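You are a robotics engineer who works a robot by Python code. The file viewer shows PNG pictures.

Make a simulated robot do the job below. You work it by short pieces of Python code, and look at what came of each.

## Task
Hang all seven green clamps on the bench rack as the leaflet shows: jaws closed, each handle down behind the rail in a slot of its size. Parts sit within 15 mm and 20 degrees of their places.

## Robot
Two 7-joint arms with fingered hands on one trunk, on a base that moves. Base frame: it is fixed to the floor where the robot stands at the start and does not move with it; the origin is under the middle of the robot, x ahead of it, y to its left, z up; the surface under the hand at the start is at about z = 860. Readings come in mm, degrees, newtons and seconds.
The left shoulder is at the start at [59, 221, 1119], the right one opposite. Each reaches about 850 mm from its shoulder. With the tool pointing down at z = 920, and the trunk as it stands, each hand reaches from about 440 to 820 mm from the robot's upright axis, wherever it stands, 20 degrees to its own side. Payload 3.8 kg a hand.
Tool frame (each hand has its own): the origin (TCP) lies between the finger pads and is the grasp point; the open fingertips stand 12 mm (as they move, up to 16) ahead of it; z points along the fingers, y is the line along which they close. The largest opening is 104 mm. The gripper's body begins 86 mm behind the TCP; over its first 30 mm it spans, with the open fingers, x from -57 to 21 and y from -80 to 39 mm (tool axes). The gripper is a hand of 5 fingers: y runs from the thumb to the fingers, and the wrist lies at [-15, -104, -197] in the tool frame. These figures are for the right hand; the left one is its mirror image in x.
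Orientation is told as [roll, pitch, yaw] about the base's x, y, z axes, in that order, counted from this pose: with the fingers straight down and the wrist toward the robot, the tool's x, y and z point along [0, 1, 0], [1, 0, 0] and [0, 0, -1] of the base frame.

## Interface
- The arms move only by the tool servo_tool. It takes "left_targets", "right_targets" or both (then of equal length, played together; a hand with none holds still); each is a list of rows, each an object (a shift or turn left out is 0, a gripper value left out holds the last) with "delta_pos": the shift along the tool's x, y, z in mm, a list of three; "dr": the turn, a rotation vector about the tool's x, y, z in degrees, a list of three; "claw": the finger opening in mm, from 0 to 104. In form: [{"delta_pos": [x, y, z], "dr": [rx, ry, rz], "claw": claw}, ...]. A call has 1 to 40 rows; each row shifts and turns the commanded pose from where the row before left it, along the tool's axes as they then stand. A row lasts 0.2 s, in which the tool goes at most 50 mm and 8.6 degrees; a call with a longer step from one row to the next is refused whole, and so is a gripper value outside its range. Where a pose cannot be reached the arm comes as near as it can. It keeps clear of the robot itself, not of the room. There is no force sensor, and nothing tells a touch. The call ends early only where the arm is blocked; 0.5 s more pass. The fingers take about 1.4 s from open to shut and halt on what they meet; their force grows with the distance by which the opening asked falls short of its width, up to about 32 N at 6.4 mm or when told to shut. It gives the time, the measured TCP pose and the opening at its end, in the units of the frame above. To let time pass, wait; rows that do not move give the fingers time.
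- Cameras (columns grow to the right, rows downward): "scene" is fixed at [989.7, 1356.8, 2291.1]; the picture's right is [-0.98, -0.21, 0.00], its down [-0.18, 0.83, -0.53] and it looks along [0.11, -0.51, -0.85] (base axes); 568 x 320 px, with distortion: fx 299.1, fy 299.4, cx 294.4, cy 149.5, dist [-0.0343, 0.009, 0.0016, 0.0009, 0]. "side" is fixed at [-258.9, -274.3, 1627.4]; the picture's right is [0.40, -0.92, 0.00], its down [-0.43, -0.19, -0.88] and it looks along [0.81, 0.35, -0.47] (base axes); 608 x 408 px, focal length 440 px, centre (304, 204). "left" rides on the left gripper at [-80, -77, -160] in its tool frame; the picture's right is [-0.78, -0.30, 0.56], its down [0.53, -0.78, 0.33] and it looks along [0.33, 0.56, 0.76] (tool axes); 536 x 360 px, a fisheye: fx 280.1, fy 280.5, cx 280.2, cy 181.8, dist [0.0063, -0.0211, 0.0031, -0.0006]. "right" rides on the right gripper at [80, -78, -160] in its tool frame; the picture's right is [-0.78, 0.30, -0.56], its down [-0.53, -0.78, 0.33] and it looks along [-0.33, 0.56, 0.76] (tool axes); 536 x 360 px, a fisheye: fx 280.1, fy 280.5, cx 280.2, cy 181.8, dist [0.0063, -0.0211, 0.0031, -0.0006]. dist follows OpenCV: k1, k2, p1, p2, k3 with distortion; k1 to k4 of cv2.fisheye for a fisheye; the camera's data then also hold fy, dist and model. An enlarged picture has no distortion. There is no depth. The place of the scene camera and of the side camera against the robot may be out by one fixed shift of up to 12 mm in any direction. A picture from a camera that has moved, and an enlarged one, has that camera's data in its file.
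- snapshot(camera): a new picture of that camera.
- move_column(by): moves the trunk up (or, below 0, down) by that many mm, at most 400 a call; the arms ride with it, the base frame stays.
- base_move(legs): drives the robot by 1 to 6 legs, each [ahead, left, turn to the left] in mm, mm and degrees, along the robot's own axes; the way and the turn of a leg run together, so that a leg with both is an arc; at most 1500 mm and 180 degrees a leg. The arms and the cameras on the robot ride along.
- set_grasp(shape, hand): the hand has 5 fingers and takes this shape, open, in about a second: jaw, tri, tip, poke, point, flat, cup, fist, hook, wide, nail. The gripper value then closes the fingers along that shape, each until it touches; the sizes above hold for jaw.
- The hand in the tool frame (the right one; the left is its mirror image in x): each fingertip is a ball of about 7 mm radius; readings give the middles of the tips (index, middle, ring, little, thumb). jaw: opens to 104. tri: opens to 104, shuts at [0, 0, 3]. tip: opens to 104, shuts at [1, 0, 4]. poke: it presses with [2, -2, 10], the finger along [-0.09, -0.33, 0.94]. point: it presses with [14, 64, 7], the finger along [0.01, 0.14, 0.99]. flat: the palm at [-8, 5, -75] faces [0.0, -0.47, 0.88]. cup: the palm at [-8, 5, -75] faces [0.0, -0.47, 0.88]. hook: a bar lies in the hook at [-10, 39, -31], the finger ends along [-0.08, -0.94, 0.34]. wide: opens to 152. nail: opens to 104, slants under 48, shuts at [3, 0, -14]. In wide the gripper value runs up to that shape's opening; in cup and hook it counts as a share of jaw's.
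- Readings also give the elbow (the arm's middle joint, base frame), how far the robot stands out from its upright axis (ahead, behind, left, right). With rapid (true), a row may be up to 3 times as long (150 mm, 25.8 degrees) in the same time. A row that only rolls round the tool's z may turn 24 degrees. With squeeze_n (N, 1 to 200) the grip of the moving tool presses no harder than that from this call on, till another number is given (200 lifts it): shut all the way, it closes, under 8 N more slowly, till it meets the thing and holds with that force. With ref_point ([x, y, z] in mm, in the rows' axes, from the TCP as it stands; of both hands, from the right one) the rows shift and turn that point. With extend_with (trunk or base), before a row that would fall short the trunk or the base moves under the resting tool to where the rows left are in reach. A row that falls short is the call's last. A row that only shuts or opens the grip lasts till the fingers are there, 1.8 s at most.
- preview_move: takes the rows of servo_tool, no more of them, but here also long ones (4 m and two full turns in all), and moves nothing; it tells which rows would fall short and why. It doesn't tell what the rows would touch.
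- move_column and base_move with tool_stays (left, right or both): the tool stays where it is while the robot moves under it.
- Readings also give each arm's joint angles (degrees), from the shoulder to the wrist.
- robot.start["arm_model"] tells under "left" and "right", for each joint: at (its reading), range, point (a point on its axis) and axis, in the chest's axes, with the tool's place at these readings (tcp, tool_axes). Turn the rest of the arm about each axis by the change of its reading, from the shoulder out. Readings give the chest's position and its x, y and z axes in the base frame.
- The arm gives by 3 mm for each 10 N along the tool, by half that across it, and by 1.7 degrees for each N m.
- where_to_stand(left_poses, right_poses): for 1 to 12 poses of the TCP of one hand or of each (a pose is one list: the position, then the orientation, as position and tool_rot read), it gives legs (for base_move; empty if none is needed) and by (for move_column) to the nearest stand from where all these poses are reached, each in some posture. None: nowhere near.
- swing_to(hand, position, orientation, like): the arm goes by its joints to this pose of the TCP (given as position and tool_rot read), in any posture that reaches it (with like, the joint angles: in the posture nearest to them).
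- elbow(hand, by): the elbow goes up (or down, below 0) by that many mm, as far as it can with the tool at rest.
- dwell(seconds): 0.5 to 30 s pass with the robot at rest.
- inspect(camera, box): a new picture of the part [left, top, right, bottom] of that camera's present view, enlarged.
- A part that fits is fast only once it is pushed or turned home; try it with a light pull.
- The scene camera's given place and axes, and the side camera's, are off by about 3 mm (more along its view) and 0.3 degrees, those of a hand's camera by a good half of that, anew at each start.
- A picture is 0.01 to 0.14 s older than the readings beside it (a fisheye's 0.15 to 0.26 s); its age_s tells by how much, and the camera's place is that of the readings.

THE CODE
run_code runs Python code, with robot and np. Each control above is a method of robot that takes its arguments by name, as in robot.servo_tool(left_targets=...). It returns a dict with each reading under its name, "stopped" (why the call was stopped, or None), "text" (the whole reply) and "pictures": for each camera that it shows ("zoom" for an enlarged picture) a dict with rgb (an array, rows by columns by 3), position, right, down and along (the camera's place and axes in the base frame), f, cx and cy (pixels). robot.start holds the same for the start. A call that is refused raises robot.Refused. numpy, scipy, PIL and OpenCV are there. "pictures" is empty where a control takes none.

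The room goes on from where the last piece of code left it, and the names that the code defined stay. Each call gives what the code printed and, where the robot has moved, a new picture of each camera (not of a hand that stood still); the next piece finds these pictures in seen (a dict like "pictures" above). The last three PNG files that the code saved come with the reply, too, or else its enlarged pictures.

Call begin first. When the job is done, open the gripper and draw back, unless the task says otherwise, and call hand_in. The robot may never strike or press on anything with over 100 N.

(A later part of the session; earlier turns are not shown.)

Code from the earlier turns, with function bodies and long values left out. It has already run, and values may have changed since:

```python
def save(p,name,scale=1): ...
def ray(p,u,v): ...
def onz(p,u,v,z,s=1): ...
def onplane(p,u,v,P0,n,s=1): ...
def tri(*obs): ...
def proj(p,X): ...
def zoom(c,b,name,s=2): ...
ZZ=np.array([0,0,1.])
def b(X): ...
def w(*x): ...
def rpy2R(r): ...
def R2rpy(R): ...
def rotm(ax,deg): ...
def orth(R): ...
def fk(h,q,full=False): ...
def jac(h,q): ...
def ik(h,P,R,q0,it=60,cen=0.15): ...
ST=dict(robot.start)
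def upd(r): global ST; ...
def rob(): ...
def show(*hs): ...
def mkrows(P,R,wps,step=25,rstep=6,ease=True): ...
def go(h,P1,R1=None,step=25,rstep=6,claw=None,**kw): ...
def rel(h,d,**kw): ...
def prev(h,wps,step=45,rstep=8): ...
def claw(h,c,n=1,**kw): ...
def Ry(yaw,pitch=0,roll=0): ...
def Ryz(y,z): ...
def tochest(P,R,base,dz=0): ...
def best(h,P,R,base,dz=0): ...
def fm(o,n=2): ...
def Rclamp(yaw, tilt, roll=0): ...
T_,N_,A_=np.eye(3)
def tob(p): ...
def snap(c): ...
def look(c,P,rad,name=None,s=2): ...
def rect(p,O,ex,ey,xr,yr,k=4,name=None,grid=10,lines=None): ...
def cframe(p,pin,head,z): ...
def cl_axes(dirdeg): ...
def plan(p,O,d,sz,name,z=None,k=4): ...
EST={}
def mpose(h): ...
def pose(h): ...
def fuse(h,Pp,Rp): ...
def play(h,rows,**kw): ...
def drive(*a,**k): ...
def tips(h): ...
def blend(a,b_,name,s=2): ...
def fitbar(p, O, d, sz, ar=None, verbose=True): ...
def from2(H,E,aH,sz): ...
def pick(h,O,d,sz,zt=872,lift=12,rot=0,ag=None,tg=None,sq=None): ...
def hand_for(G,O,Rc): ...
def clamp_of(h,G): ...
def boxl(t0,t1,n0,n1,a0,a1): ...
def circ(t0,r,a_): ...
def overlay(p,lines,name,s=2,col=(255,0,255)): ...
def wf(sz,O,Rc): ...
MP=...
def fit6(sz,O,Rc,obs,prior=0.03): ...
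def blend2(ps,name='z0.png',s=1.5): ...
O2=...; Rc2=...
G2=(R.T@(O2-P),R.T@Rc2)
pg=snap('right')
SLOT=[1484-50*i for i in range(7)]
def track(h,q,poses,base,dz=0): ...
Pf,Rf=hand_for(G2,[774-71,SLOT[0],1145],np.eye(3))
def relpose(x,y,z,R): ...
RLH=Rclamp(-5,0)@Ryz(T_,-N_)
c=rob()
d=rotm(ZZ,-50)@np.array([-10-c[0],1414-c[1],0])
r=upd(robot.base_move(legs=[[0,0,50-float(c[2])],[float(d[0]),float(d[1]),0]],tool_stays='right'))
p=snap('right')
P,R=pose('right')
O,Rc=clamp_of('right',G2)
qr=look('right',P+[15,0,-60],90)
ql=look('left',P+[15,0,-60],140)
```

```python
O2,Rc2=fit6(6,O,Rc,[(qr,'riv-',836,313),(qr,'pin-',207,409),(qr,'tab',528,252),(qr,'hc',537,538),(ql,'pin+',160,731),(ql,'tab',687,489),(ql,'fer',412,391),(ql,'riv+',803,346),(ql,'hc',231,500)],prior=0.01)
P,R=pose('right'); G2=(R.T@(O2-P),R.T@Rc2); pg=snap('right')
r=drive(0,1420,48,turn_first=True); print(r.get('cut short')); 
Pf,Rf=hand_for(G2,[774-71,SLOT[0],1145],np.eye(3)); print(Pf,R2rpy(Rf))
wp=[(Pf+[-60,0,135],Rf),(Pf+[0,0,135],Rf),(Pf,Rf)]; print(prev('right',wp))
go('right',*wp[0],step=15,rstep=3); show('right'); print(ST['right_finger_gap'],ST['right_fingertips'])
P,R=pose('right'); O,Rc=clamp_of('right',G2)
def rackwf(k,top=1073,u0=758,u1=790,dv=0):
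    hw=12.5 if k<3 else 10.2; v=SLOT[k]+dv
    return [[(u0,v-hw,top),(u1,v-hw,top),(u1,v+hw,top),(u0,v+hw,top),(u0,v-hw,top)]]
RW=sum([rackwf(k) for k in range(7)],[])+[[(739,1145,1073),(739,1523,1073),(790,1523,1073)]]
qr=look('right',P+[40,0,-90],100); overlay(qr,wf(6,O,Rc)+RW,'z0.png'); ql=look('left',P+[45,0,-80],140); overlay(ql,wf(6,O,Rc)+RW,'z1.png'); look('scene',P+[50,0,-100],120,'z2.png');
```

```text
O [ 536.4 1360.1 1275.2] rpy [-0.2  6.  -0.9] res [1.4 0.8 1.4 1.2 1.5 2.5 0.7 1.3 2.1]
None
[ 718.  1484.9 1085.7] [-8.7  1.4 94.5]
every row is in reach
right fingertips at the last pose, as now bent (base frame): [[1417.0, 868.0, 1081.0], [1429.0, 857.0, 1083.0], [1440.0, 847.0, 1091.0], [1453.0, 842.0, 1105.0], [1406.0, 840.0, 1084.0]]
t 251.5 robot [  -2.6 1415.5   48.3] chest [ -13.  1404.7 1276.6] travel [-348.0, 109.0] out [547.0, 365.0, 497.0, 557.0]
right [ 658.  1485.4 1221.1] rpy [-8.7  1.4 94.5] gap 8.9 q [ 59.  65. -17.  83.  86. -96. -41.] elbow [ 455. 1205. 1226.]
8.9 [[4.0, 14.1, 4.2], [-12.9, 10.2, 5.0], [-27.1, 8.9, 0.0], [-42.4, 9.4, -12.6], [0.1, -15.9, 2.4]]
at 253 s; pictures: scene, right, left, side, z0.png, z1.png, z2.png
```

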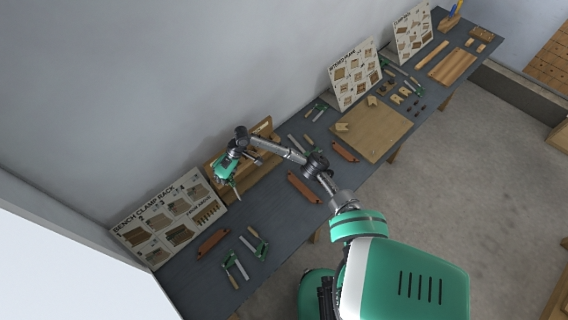

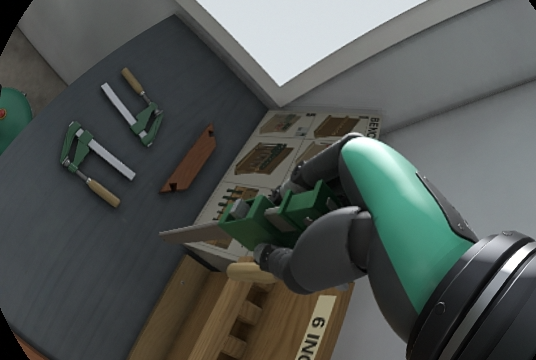

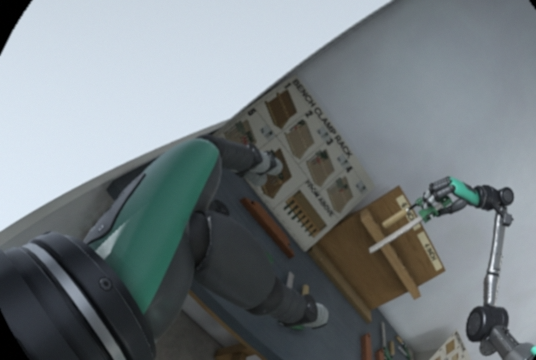

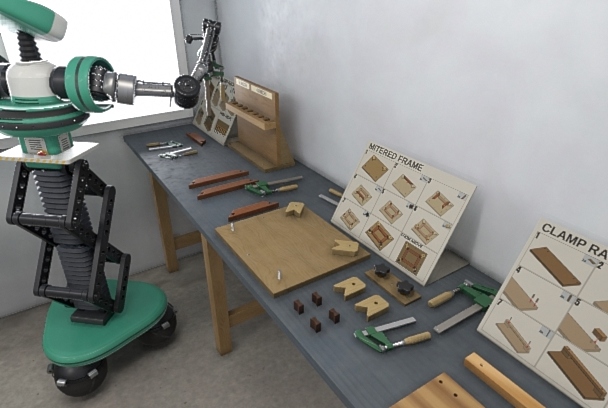

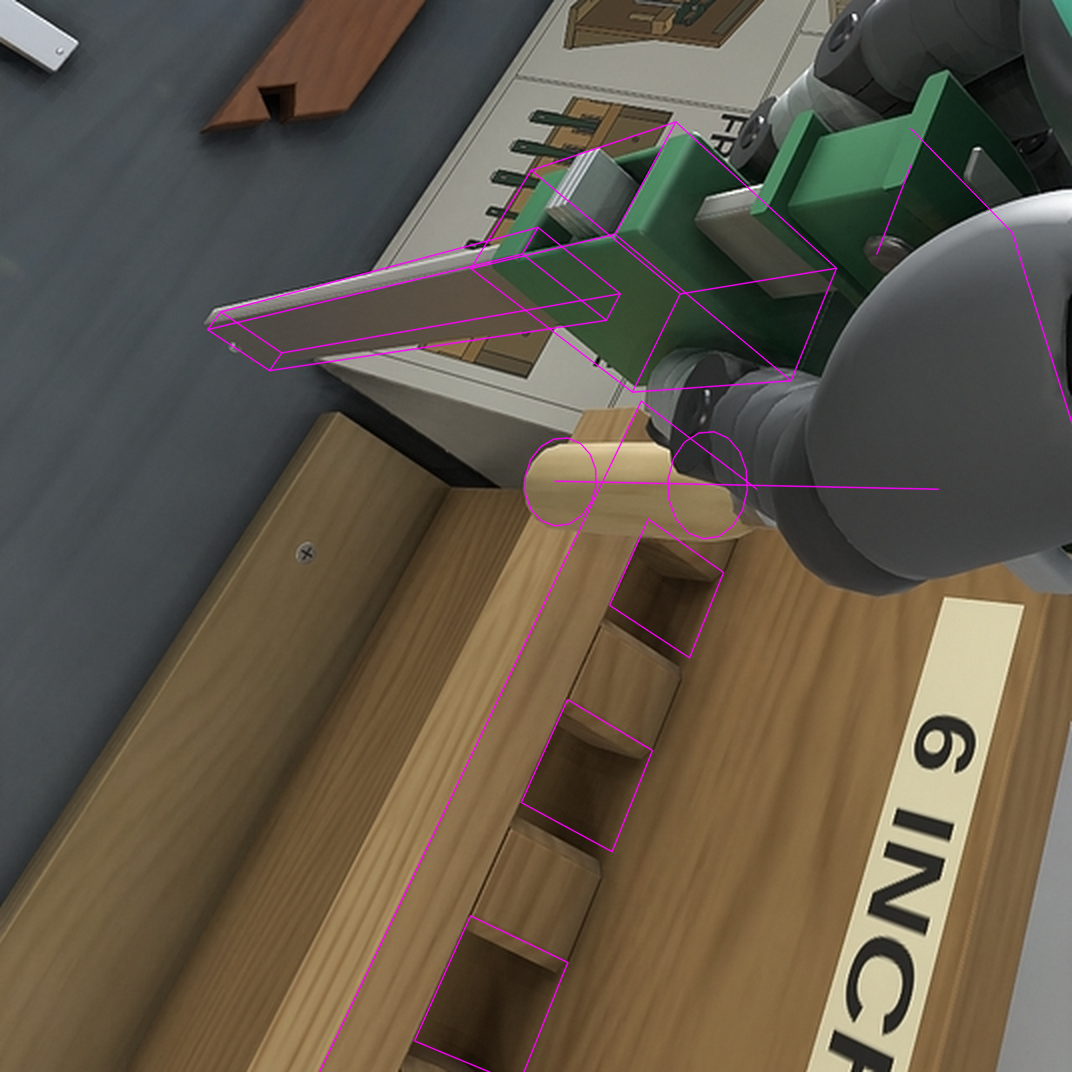

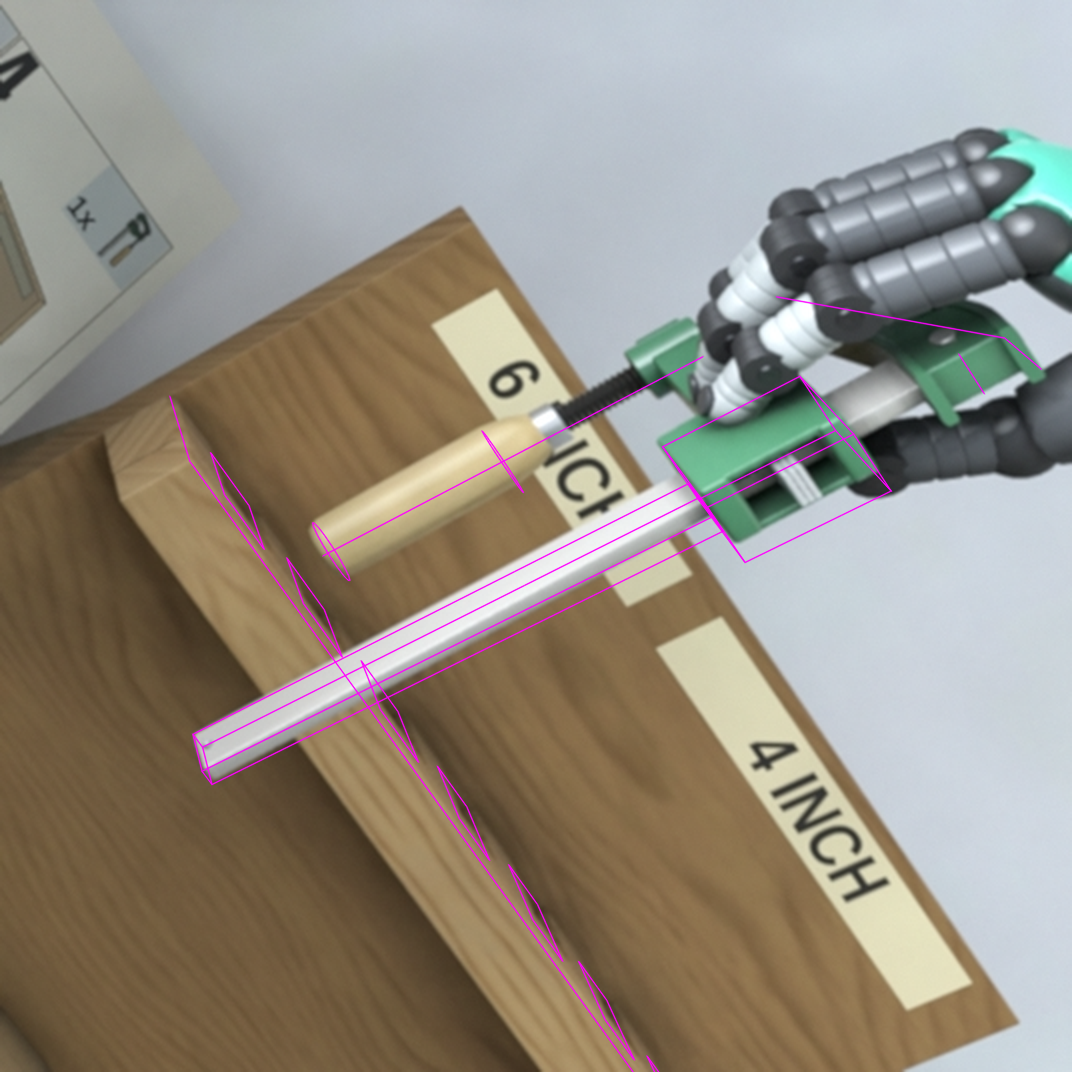

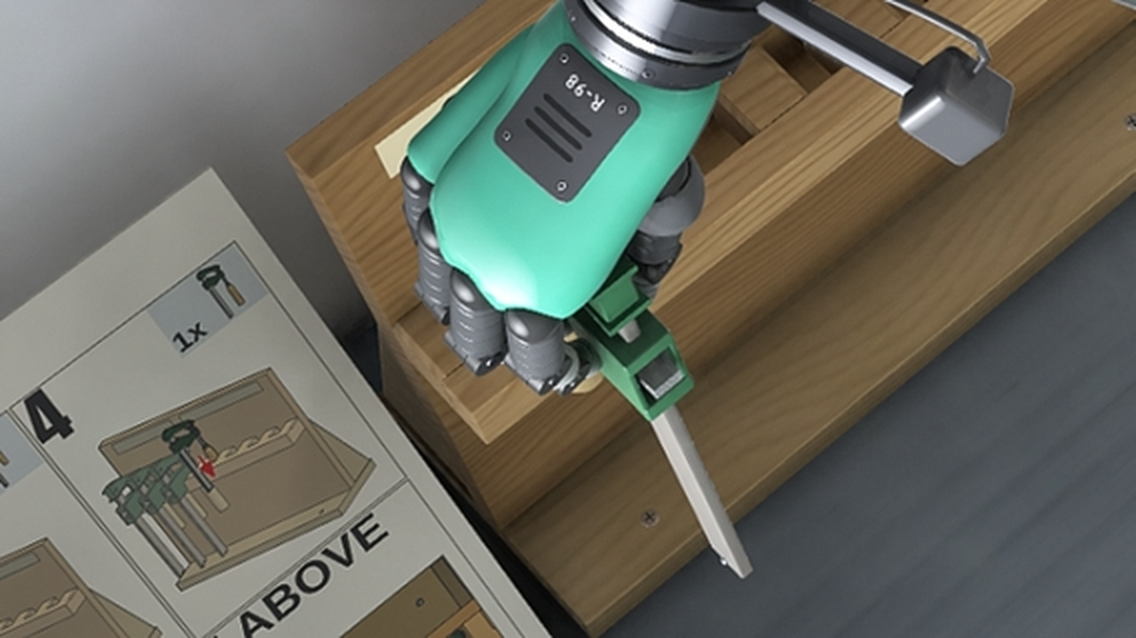

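```python
play('right',mkrows(*pose('right'),[(Pf+[-1,0,135],Rf),(Pf+[-1,0,122],Rf)],step=10)); print(ST['right_finger_gap'],ST['right_fingertips'])
P,R=pose('right'); O,Rc=clamp_of('right',G2); HE=O+Rc@[71,0,-187]; print(HE)
qr=look('right',HE,50); overlay(qr,wf(6,O,Rc)+RW,'z0.png'); ql=look('left',HE+[0,0,20],90,'z1.png'); look('side',HE+[0,0,20],70,'z2.png');
```

```text
8.5 [[4.9, 14.3, 3.5], [-12.9, 10.2, 5.0], [-27.5, 10.7, -0.3], [-42.8, 9.5, -13.3], [0.1, -15.9, 2.4]]
[ 773.3 1484.  1080.2]
at 259 s; pictures: scene, right, side, z0.png, z1.png, z2.png
```

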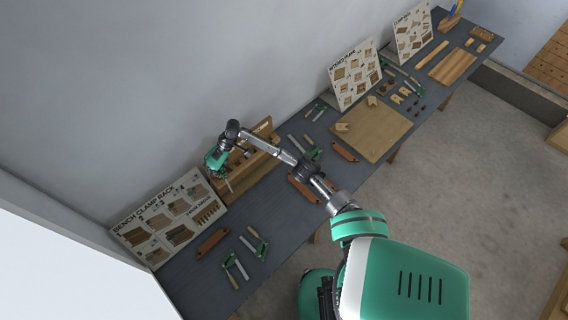

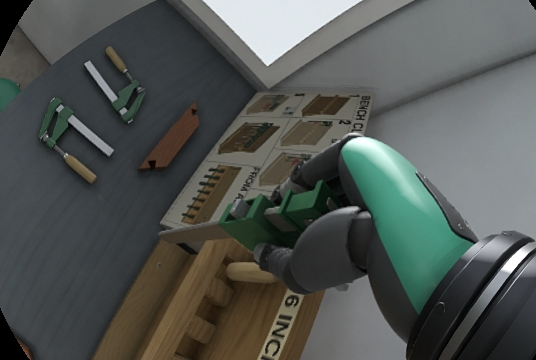

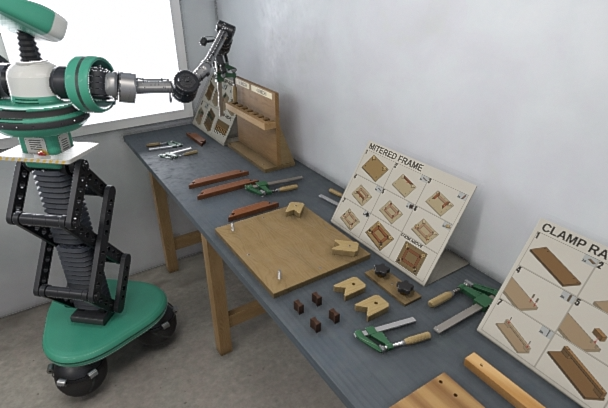

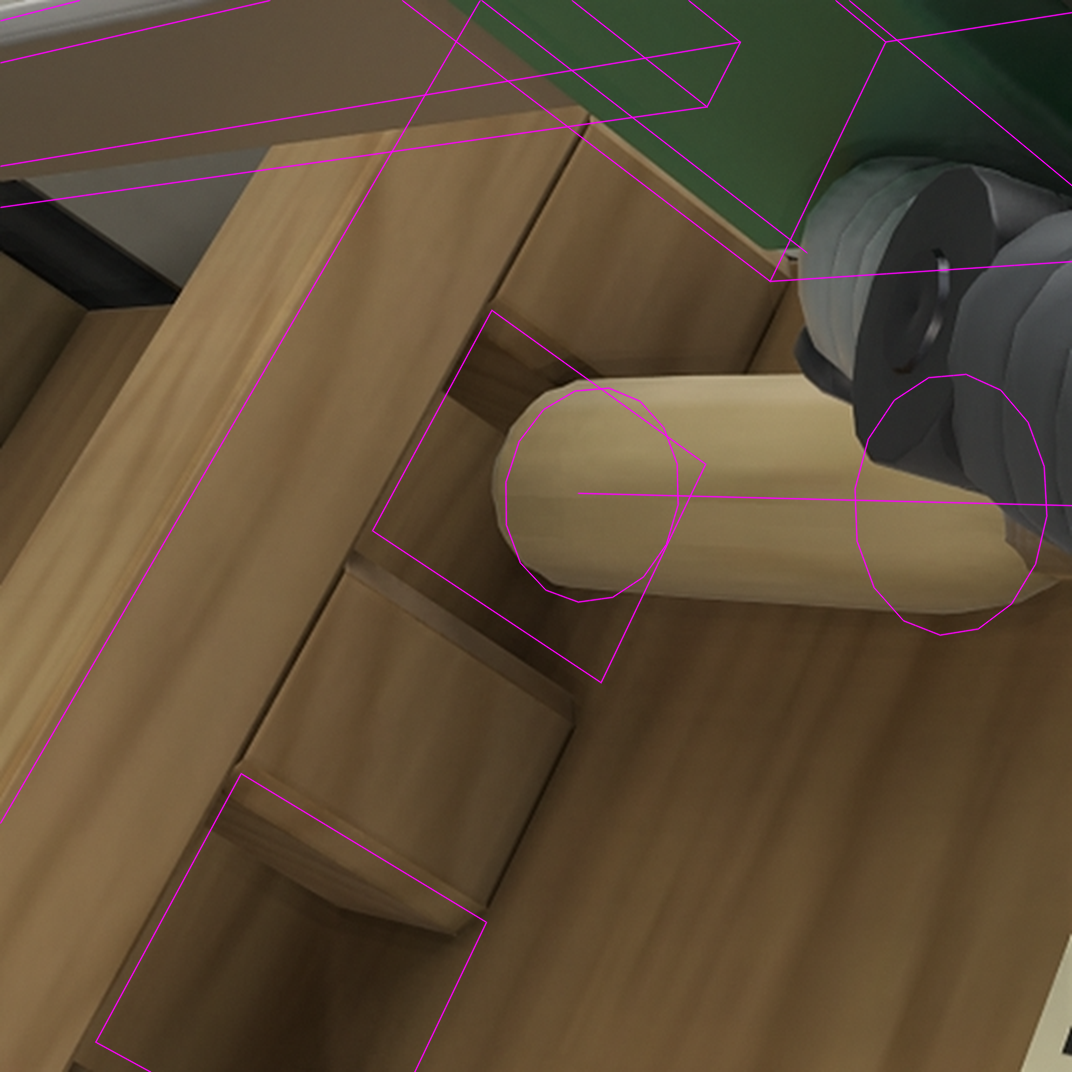

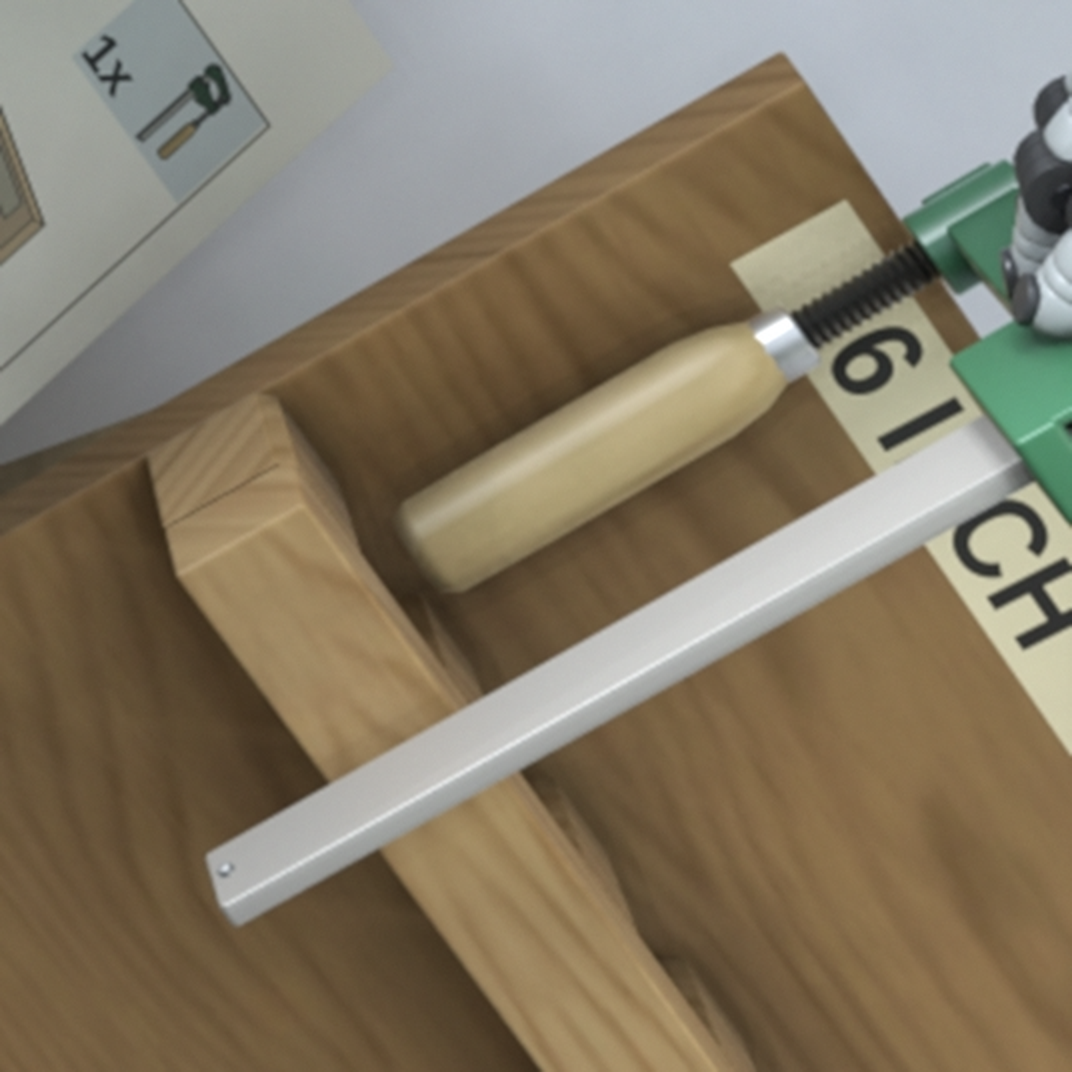

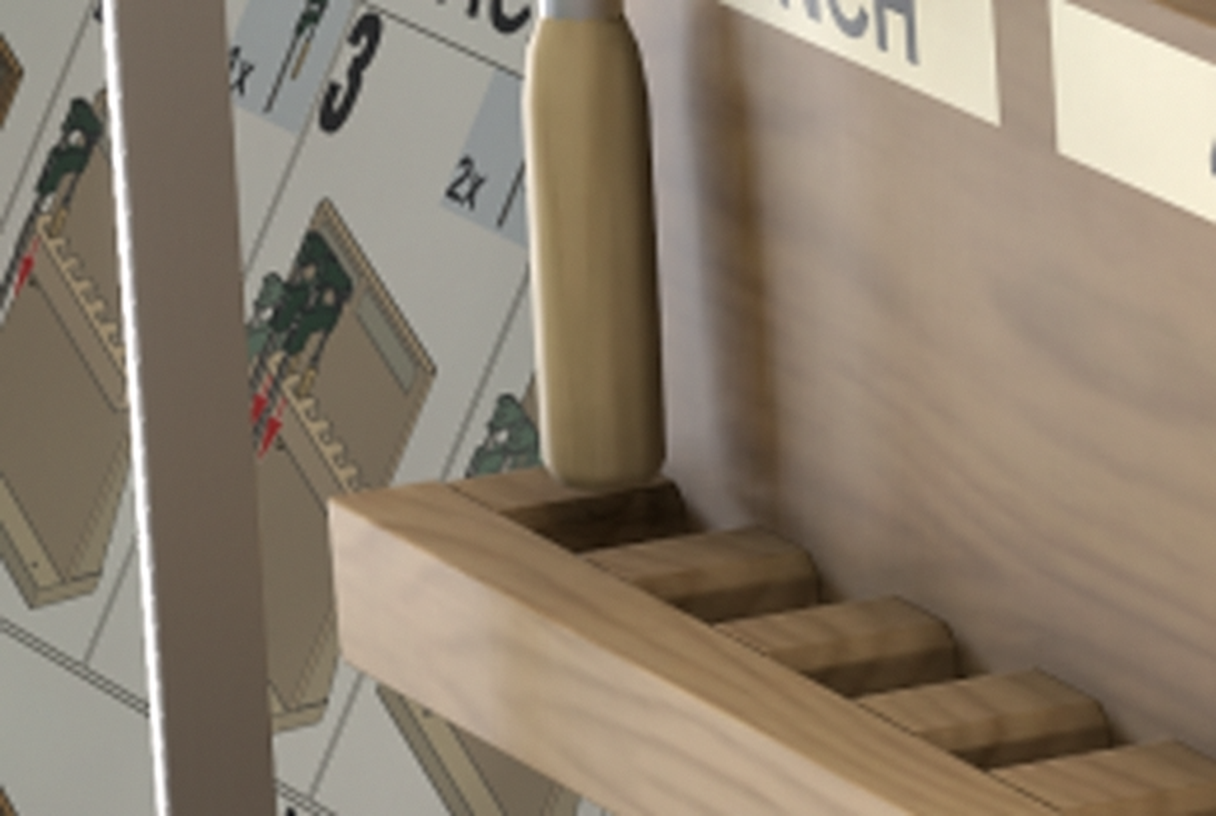

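```python
p0=snap('right'); P,R=pose('right')
play('right',mkrows(P,R,[(P+[0.5,-2.3,0],R),(P+[0.5,-2.3,-40],R)],step=4)); print(ST['right_finger_gap'],ST['right_fingertips'],pose('right')[0]-P)
p1=snap('right'); blend(p0,p1,'z0.png'); ql=look('left',HE+[-20,0,20],120,'z1.png'); look('side',HE+[-20,0,20],120,'z2.png');
```

```text
8.5 [[4.9, 14.3, 3.5], [-12.9, 10.2, 5.0], [-27.5, 10.7, -0.3], [-43.4, 8.8, -13.4], [0.1, -15.9, 2.4]] [  0.   -2.1 -39.8]
at 265 s; pictures: scene, right, side, z0.png, z1.png, z2.png
```

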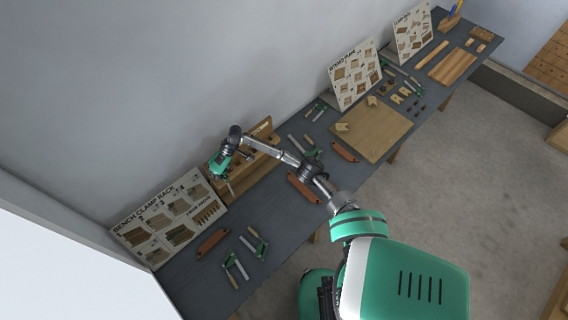

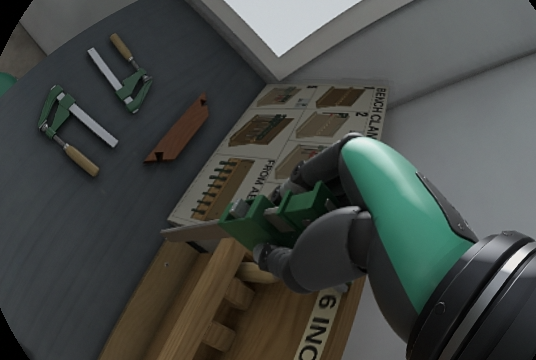

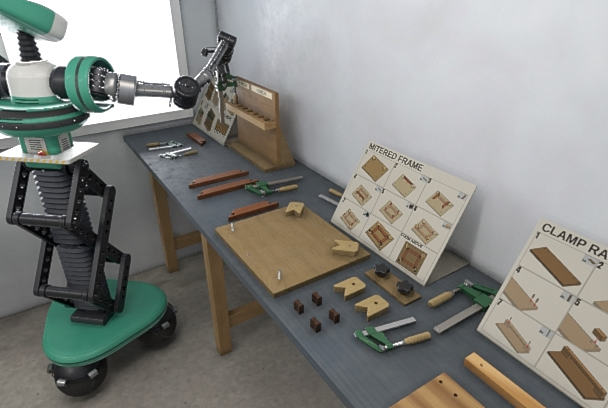

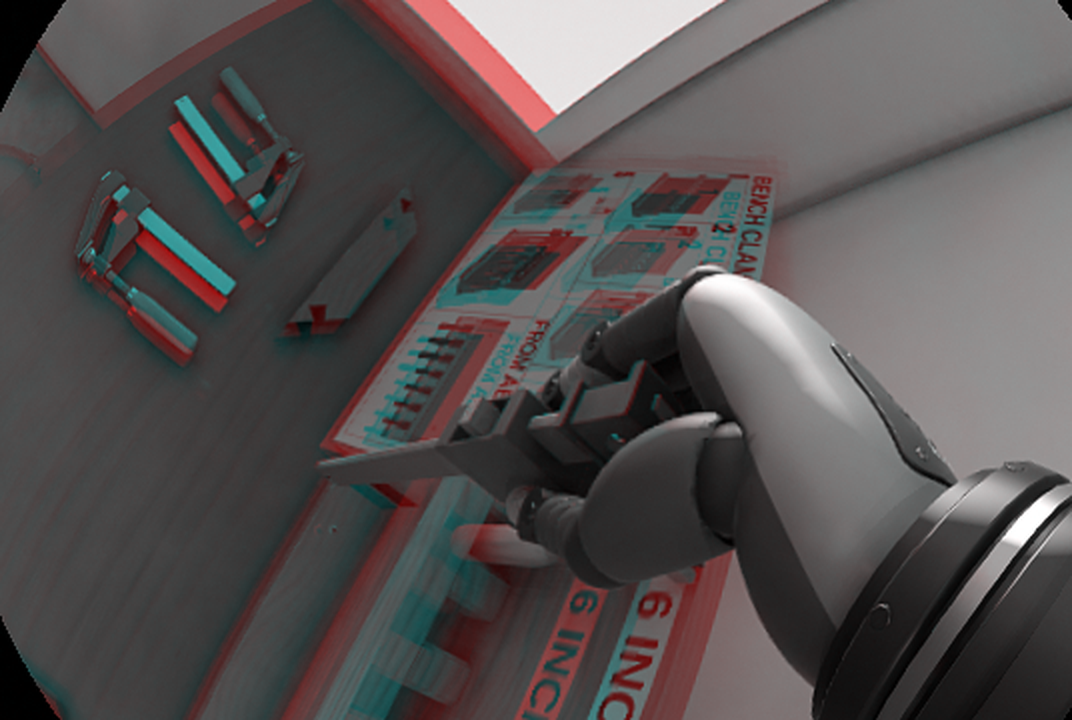

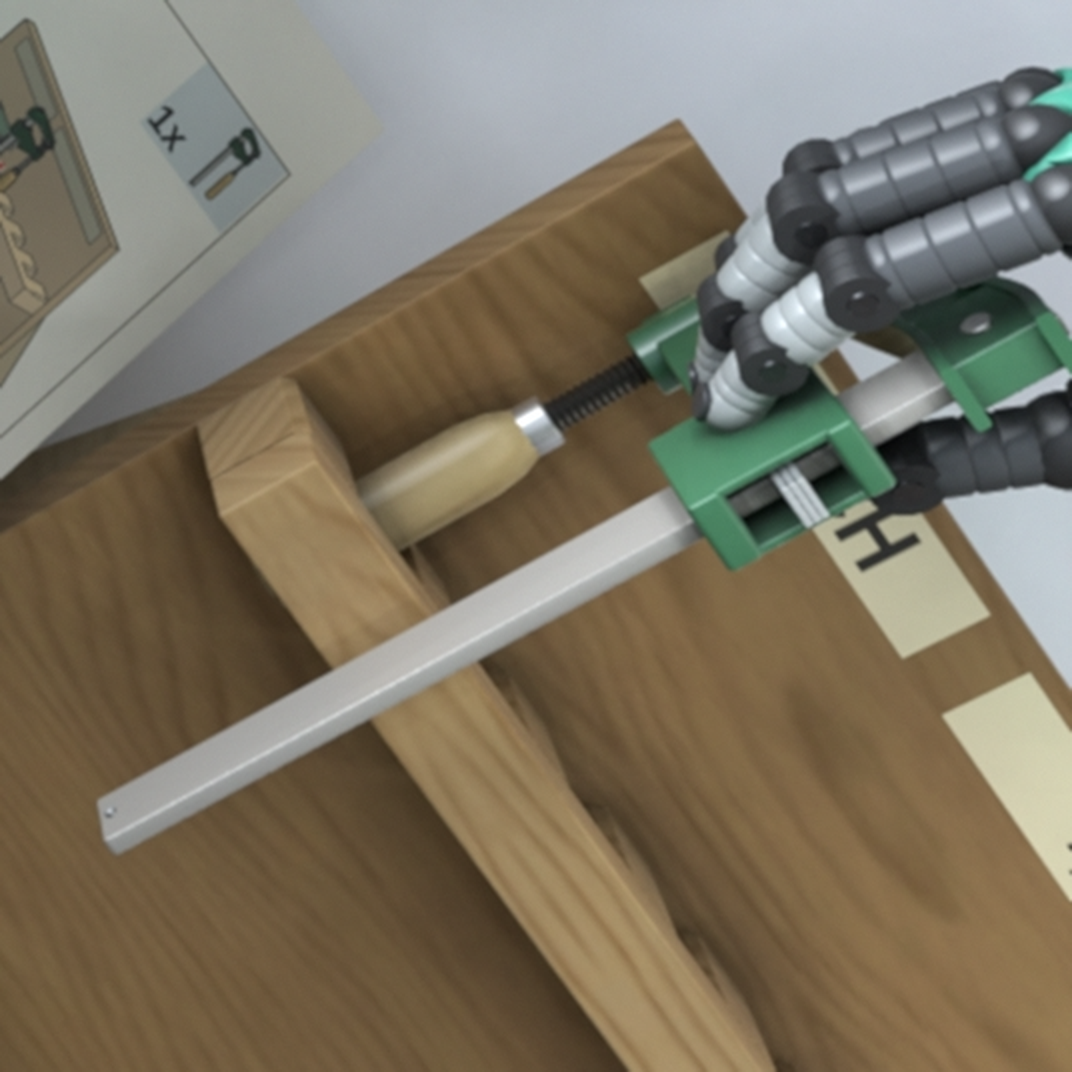

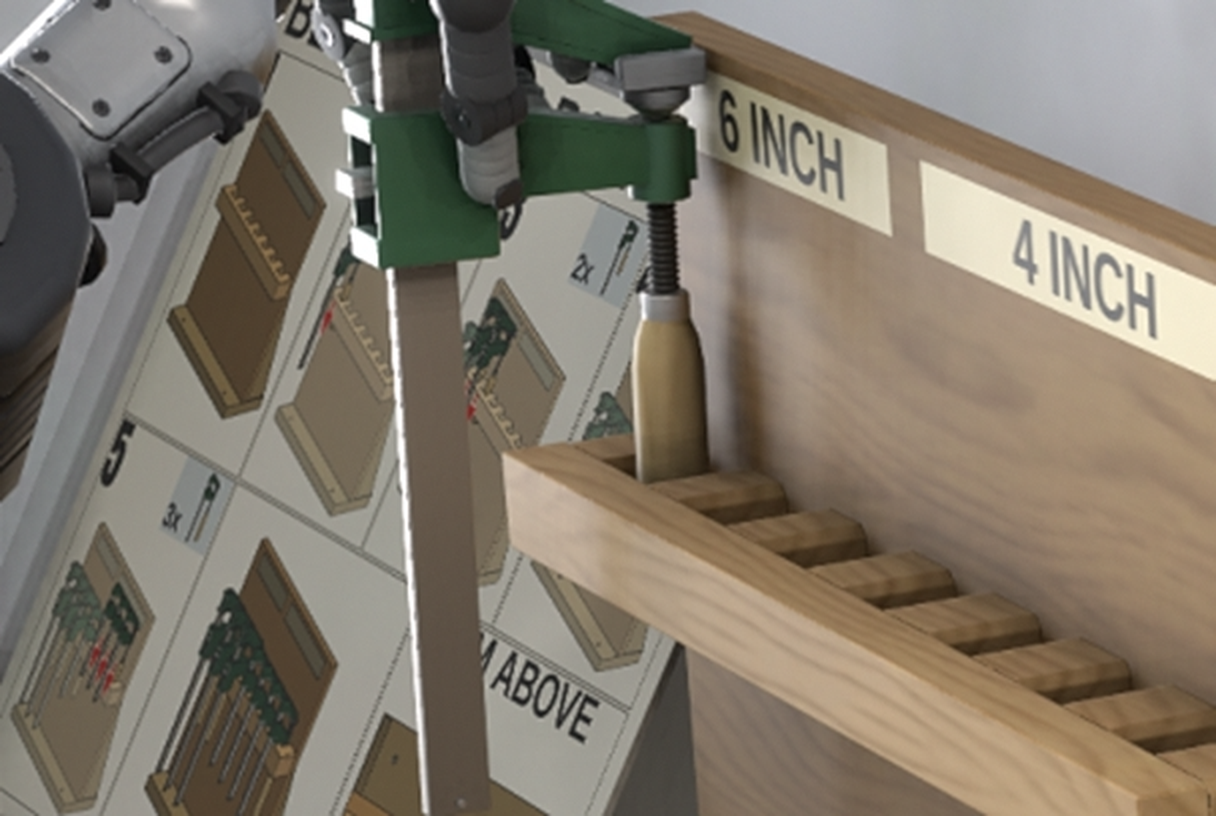

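```python
P,R=pose('right'); go('right',[P[0]-1,P[1],Pf[2]+5],R,step=7); print(ST['right_finger_gap'],ST['right_fingertips'],pose('right')[0])
p2=snap('right'); blend(p1,p2,'z0.png'); ql=look('left',HE+[-40,0,-10],130,'z1.png'); look('side',HE+[-30,0,-10],110,'z2.png');
```

```text
8.5 [[4.9, 14.3, 3.5], [-12.9, 10.2, 5.0], [-27.5, 10.7, -0.3], [-43.4, 8.8, -13.4], [0.1, -15.9, 2.4]] [ 716.5 1483.4 1091.4]
at 272 s; pictures: scene, right, side, z0.png, z1.png, z2.png
```

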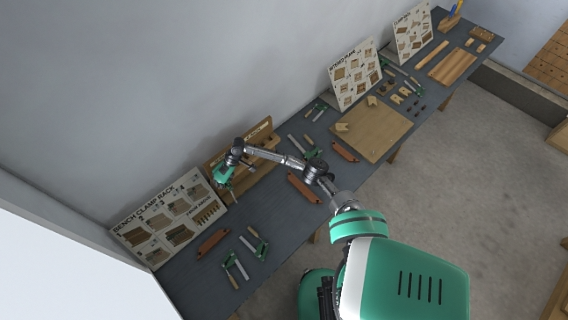

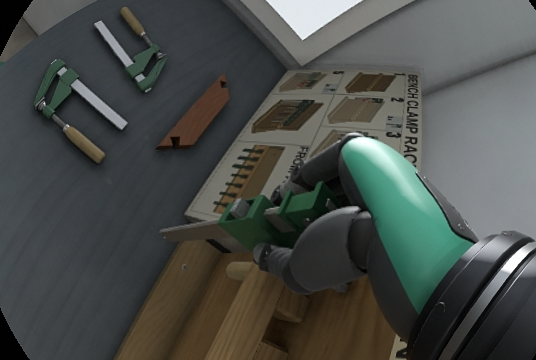

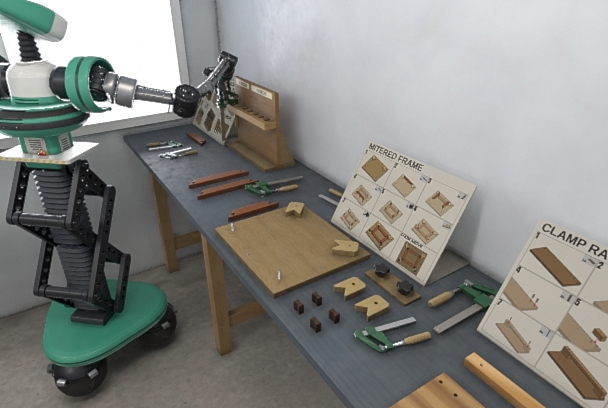

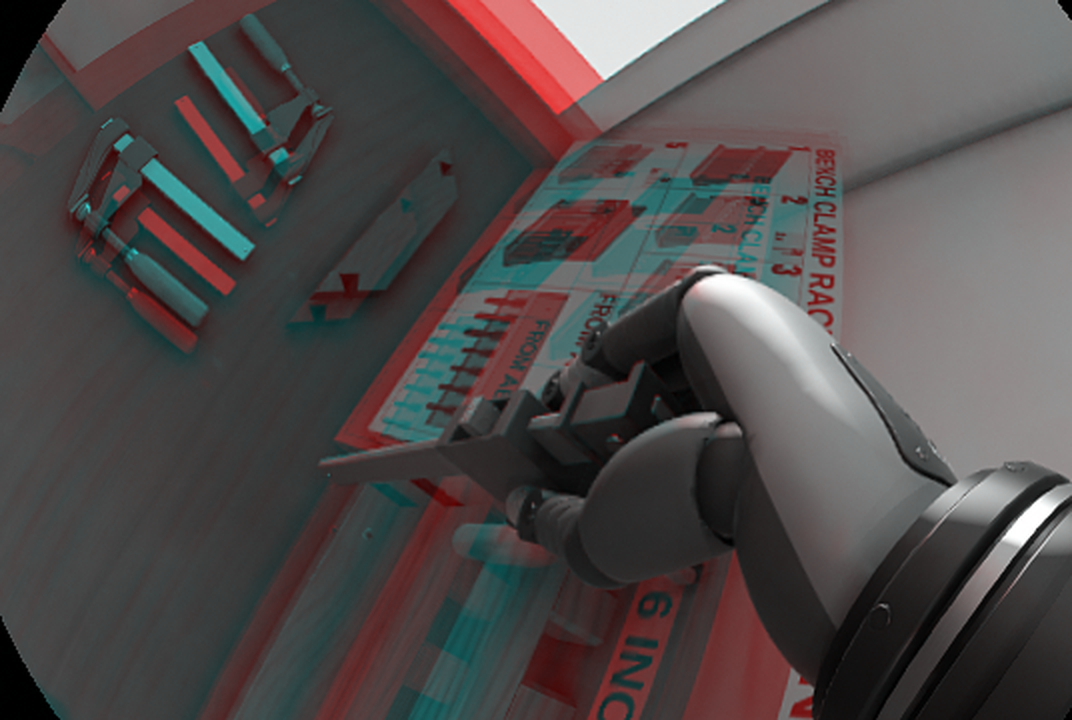

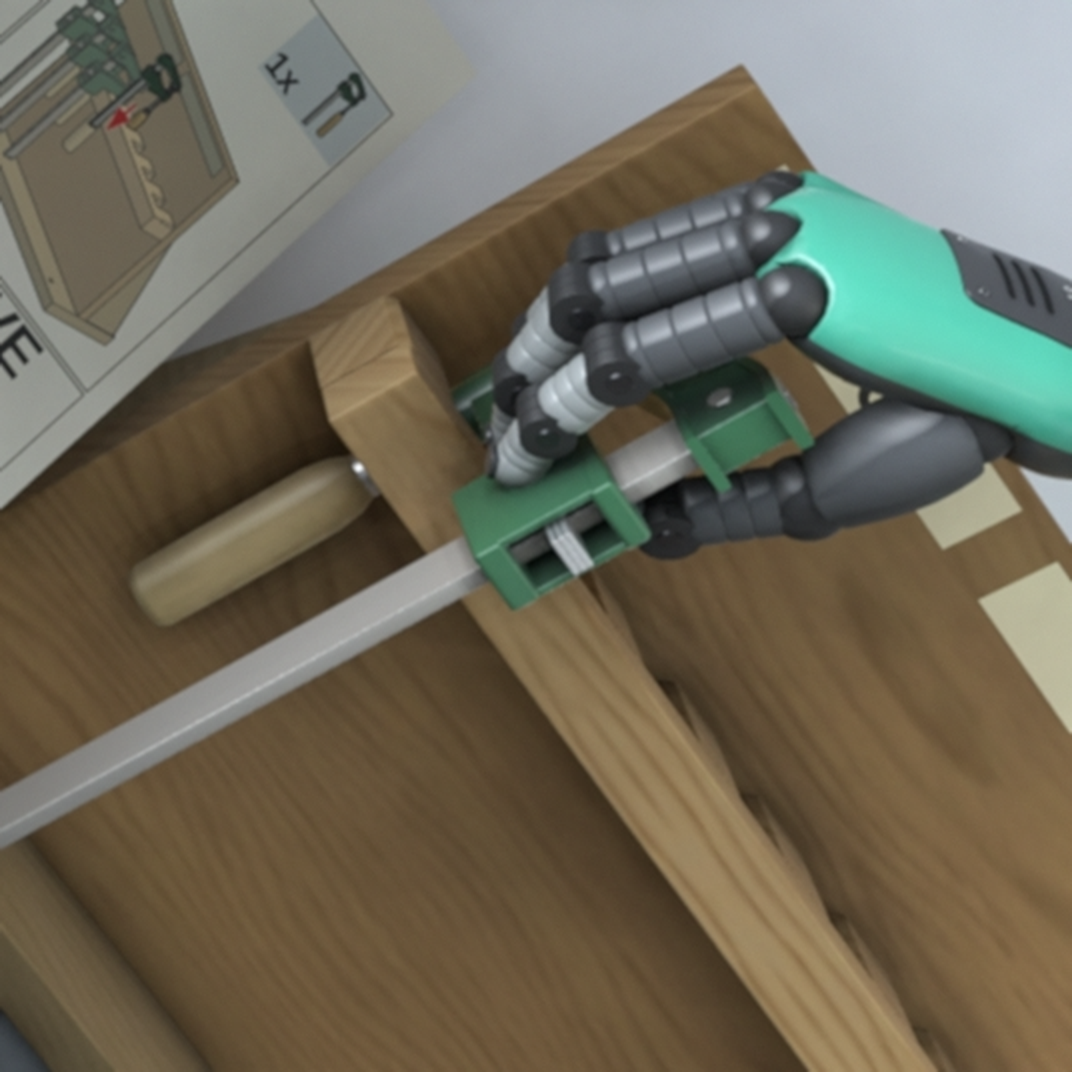

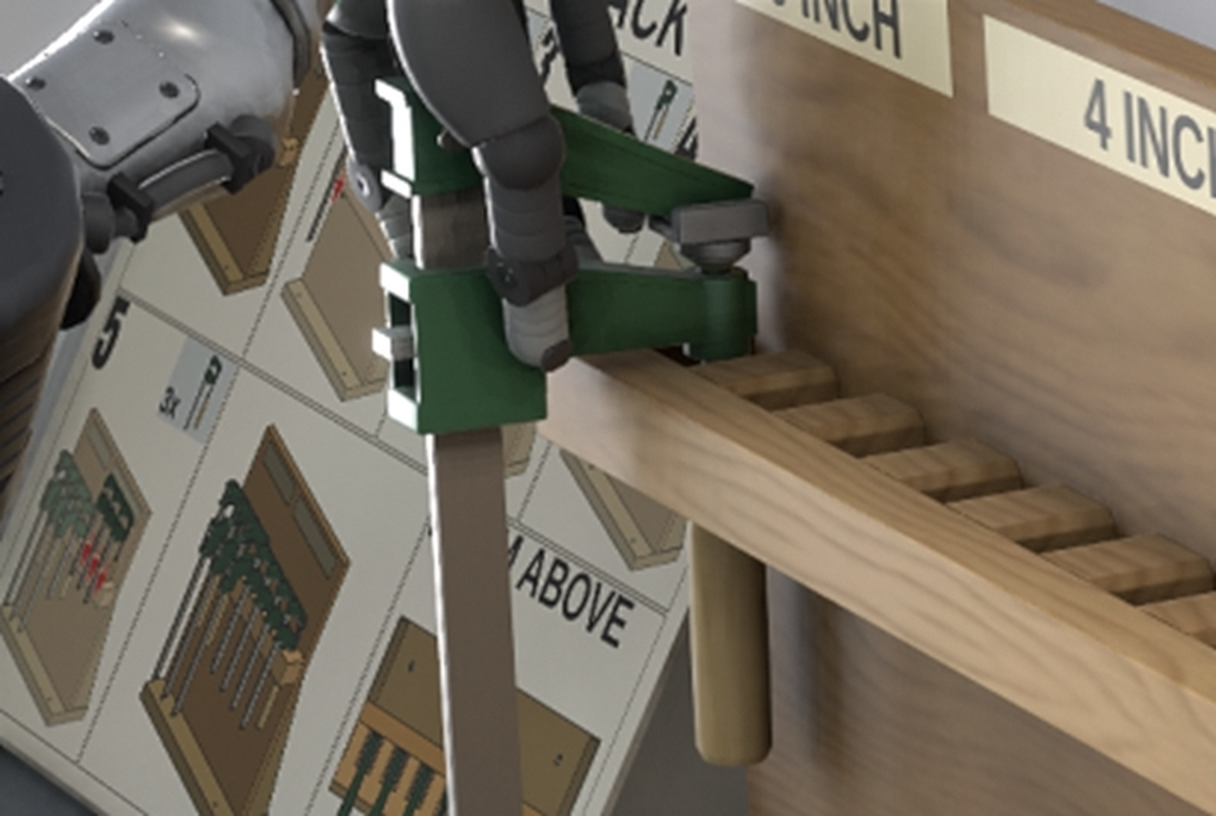

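```python
rel('right',[1,0,-3],step=2); p0=snap('right')
for g in (14,19,24,30): claw('right',g,n=2); print(ST['right_finger_gap'],ST['right_fingertips'])
p1=snap('right'); blend(p0,p1,'z0.png'); ql=look('left',HE+[-40,0,-10],130,'z1.png'); look('side',HE+[-30,0,-10],110,'z2.png');
```

```text
14.4 [[5.9, 15.7, 4.1], [-11.7, 14.2, 5.6], [-28.0, 11.8, -0.2], [-42.4, 10.7, -12.6], [0.3, -18.6, 2.8]]
17.7 [[5.4, 17.6, 3.9], [-12.5, 15.5, 5.1], [-27.8, 15.0, -0.1], [-43.2, 13.2, -11.9], [0.2, -20.3, 3.2]]
23.3 [[6.7, 19.3, 4.2], [-12.1, 20.1, 4.4], [-27.5, 20.2, 0.8], [-42.7, 20.8, -11.5], [0.2, -20.3, 3.2]]
27.6 [[6.0, 21.0, 4.3], [-11.4, 21.8, 4.0], [-28.3, 22.3, -0.5], [-42.6, 23.4, -11.8], [-0.1, -22.7, 2.6]]
at 281 s; pictures: scene, right, side, z0.png, z1.png, z2.png
```

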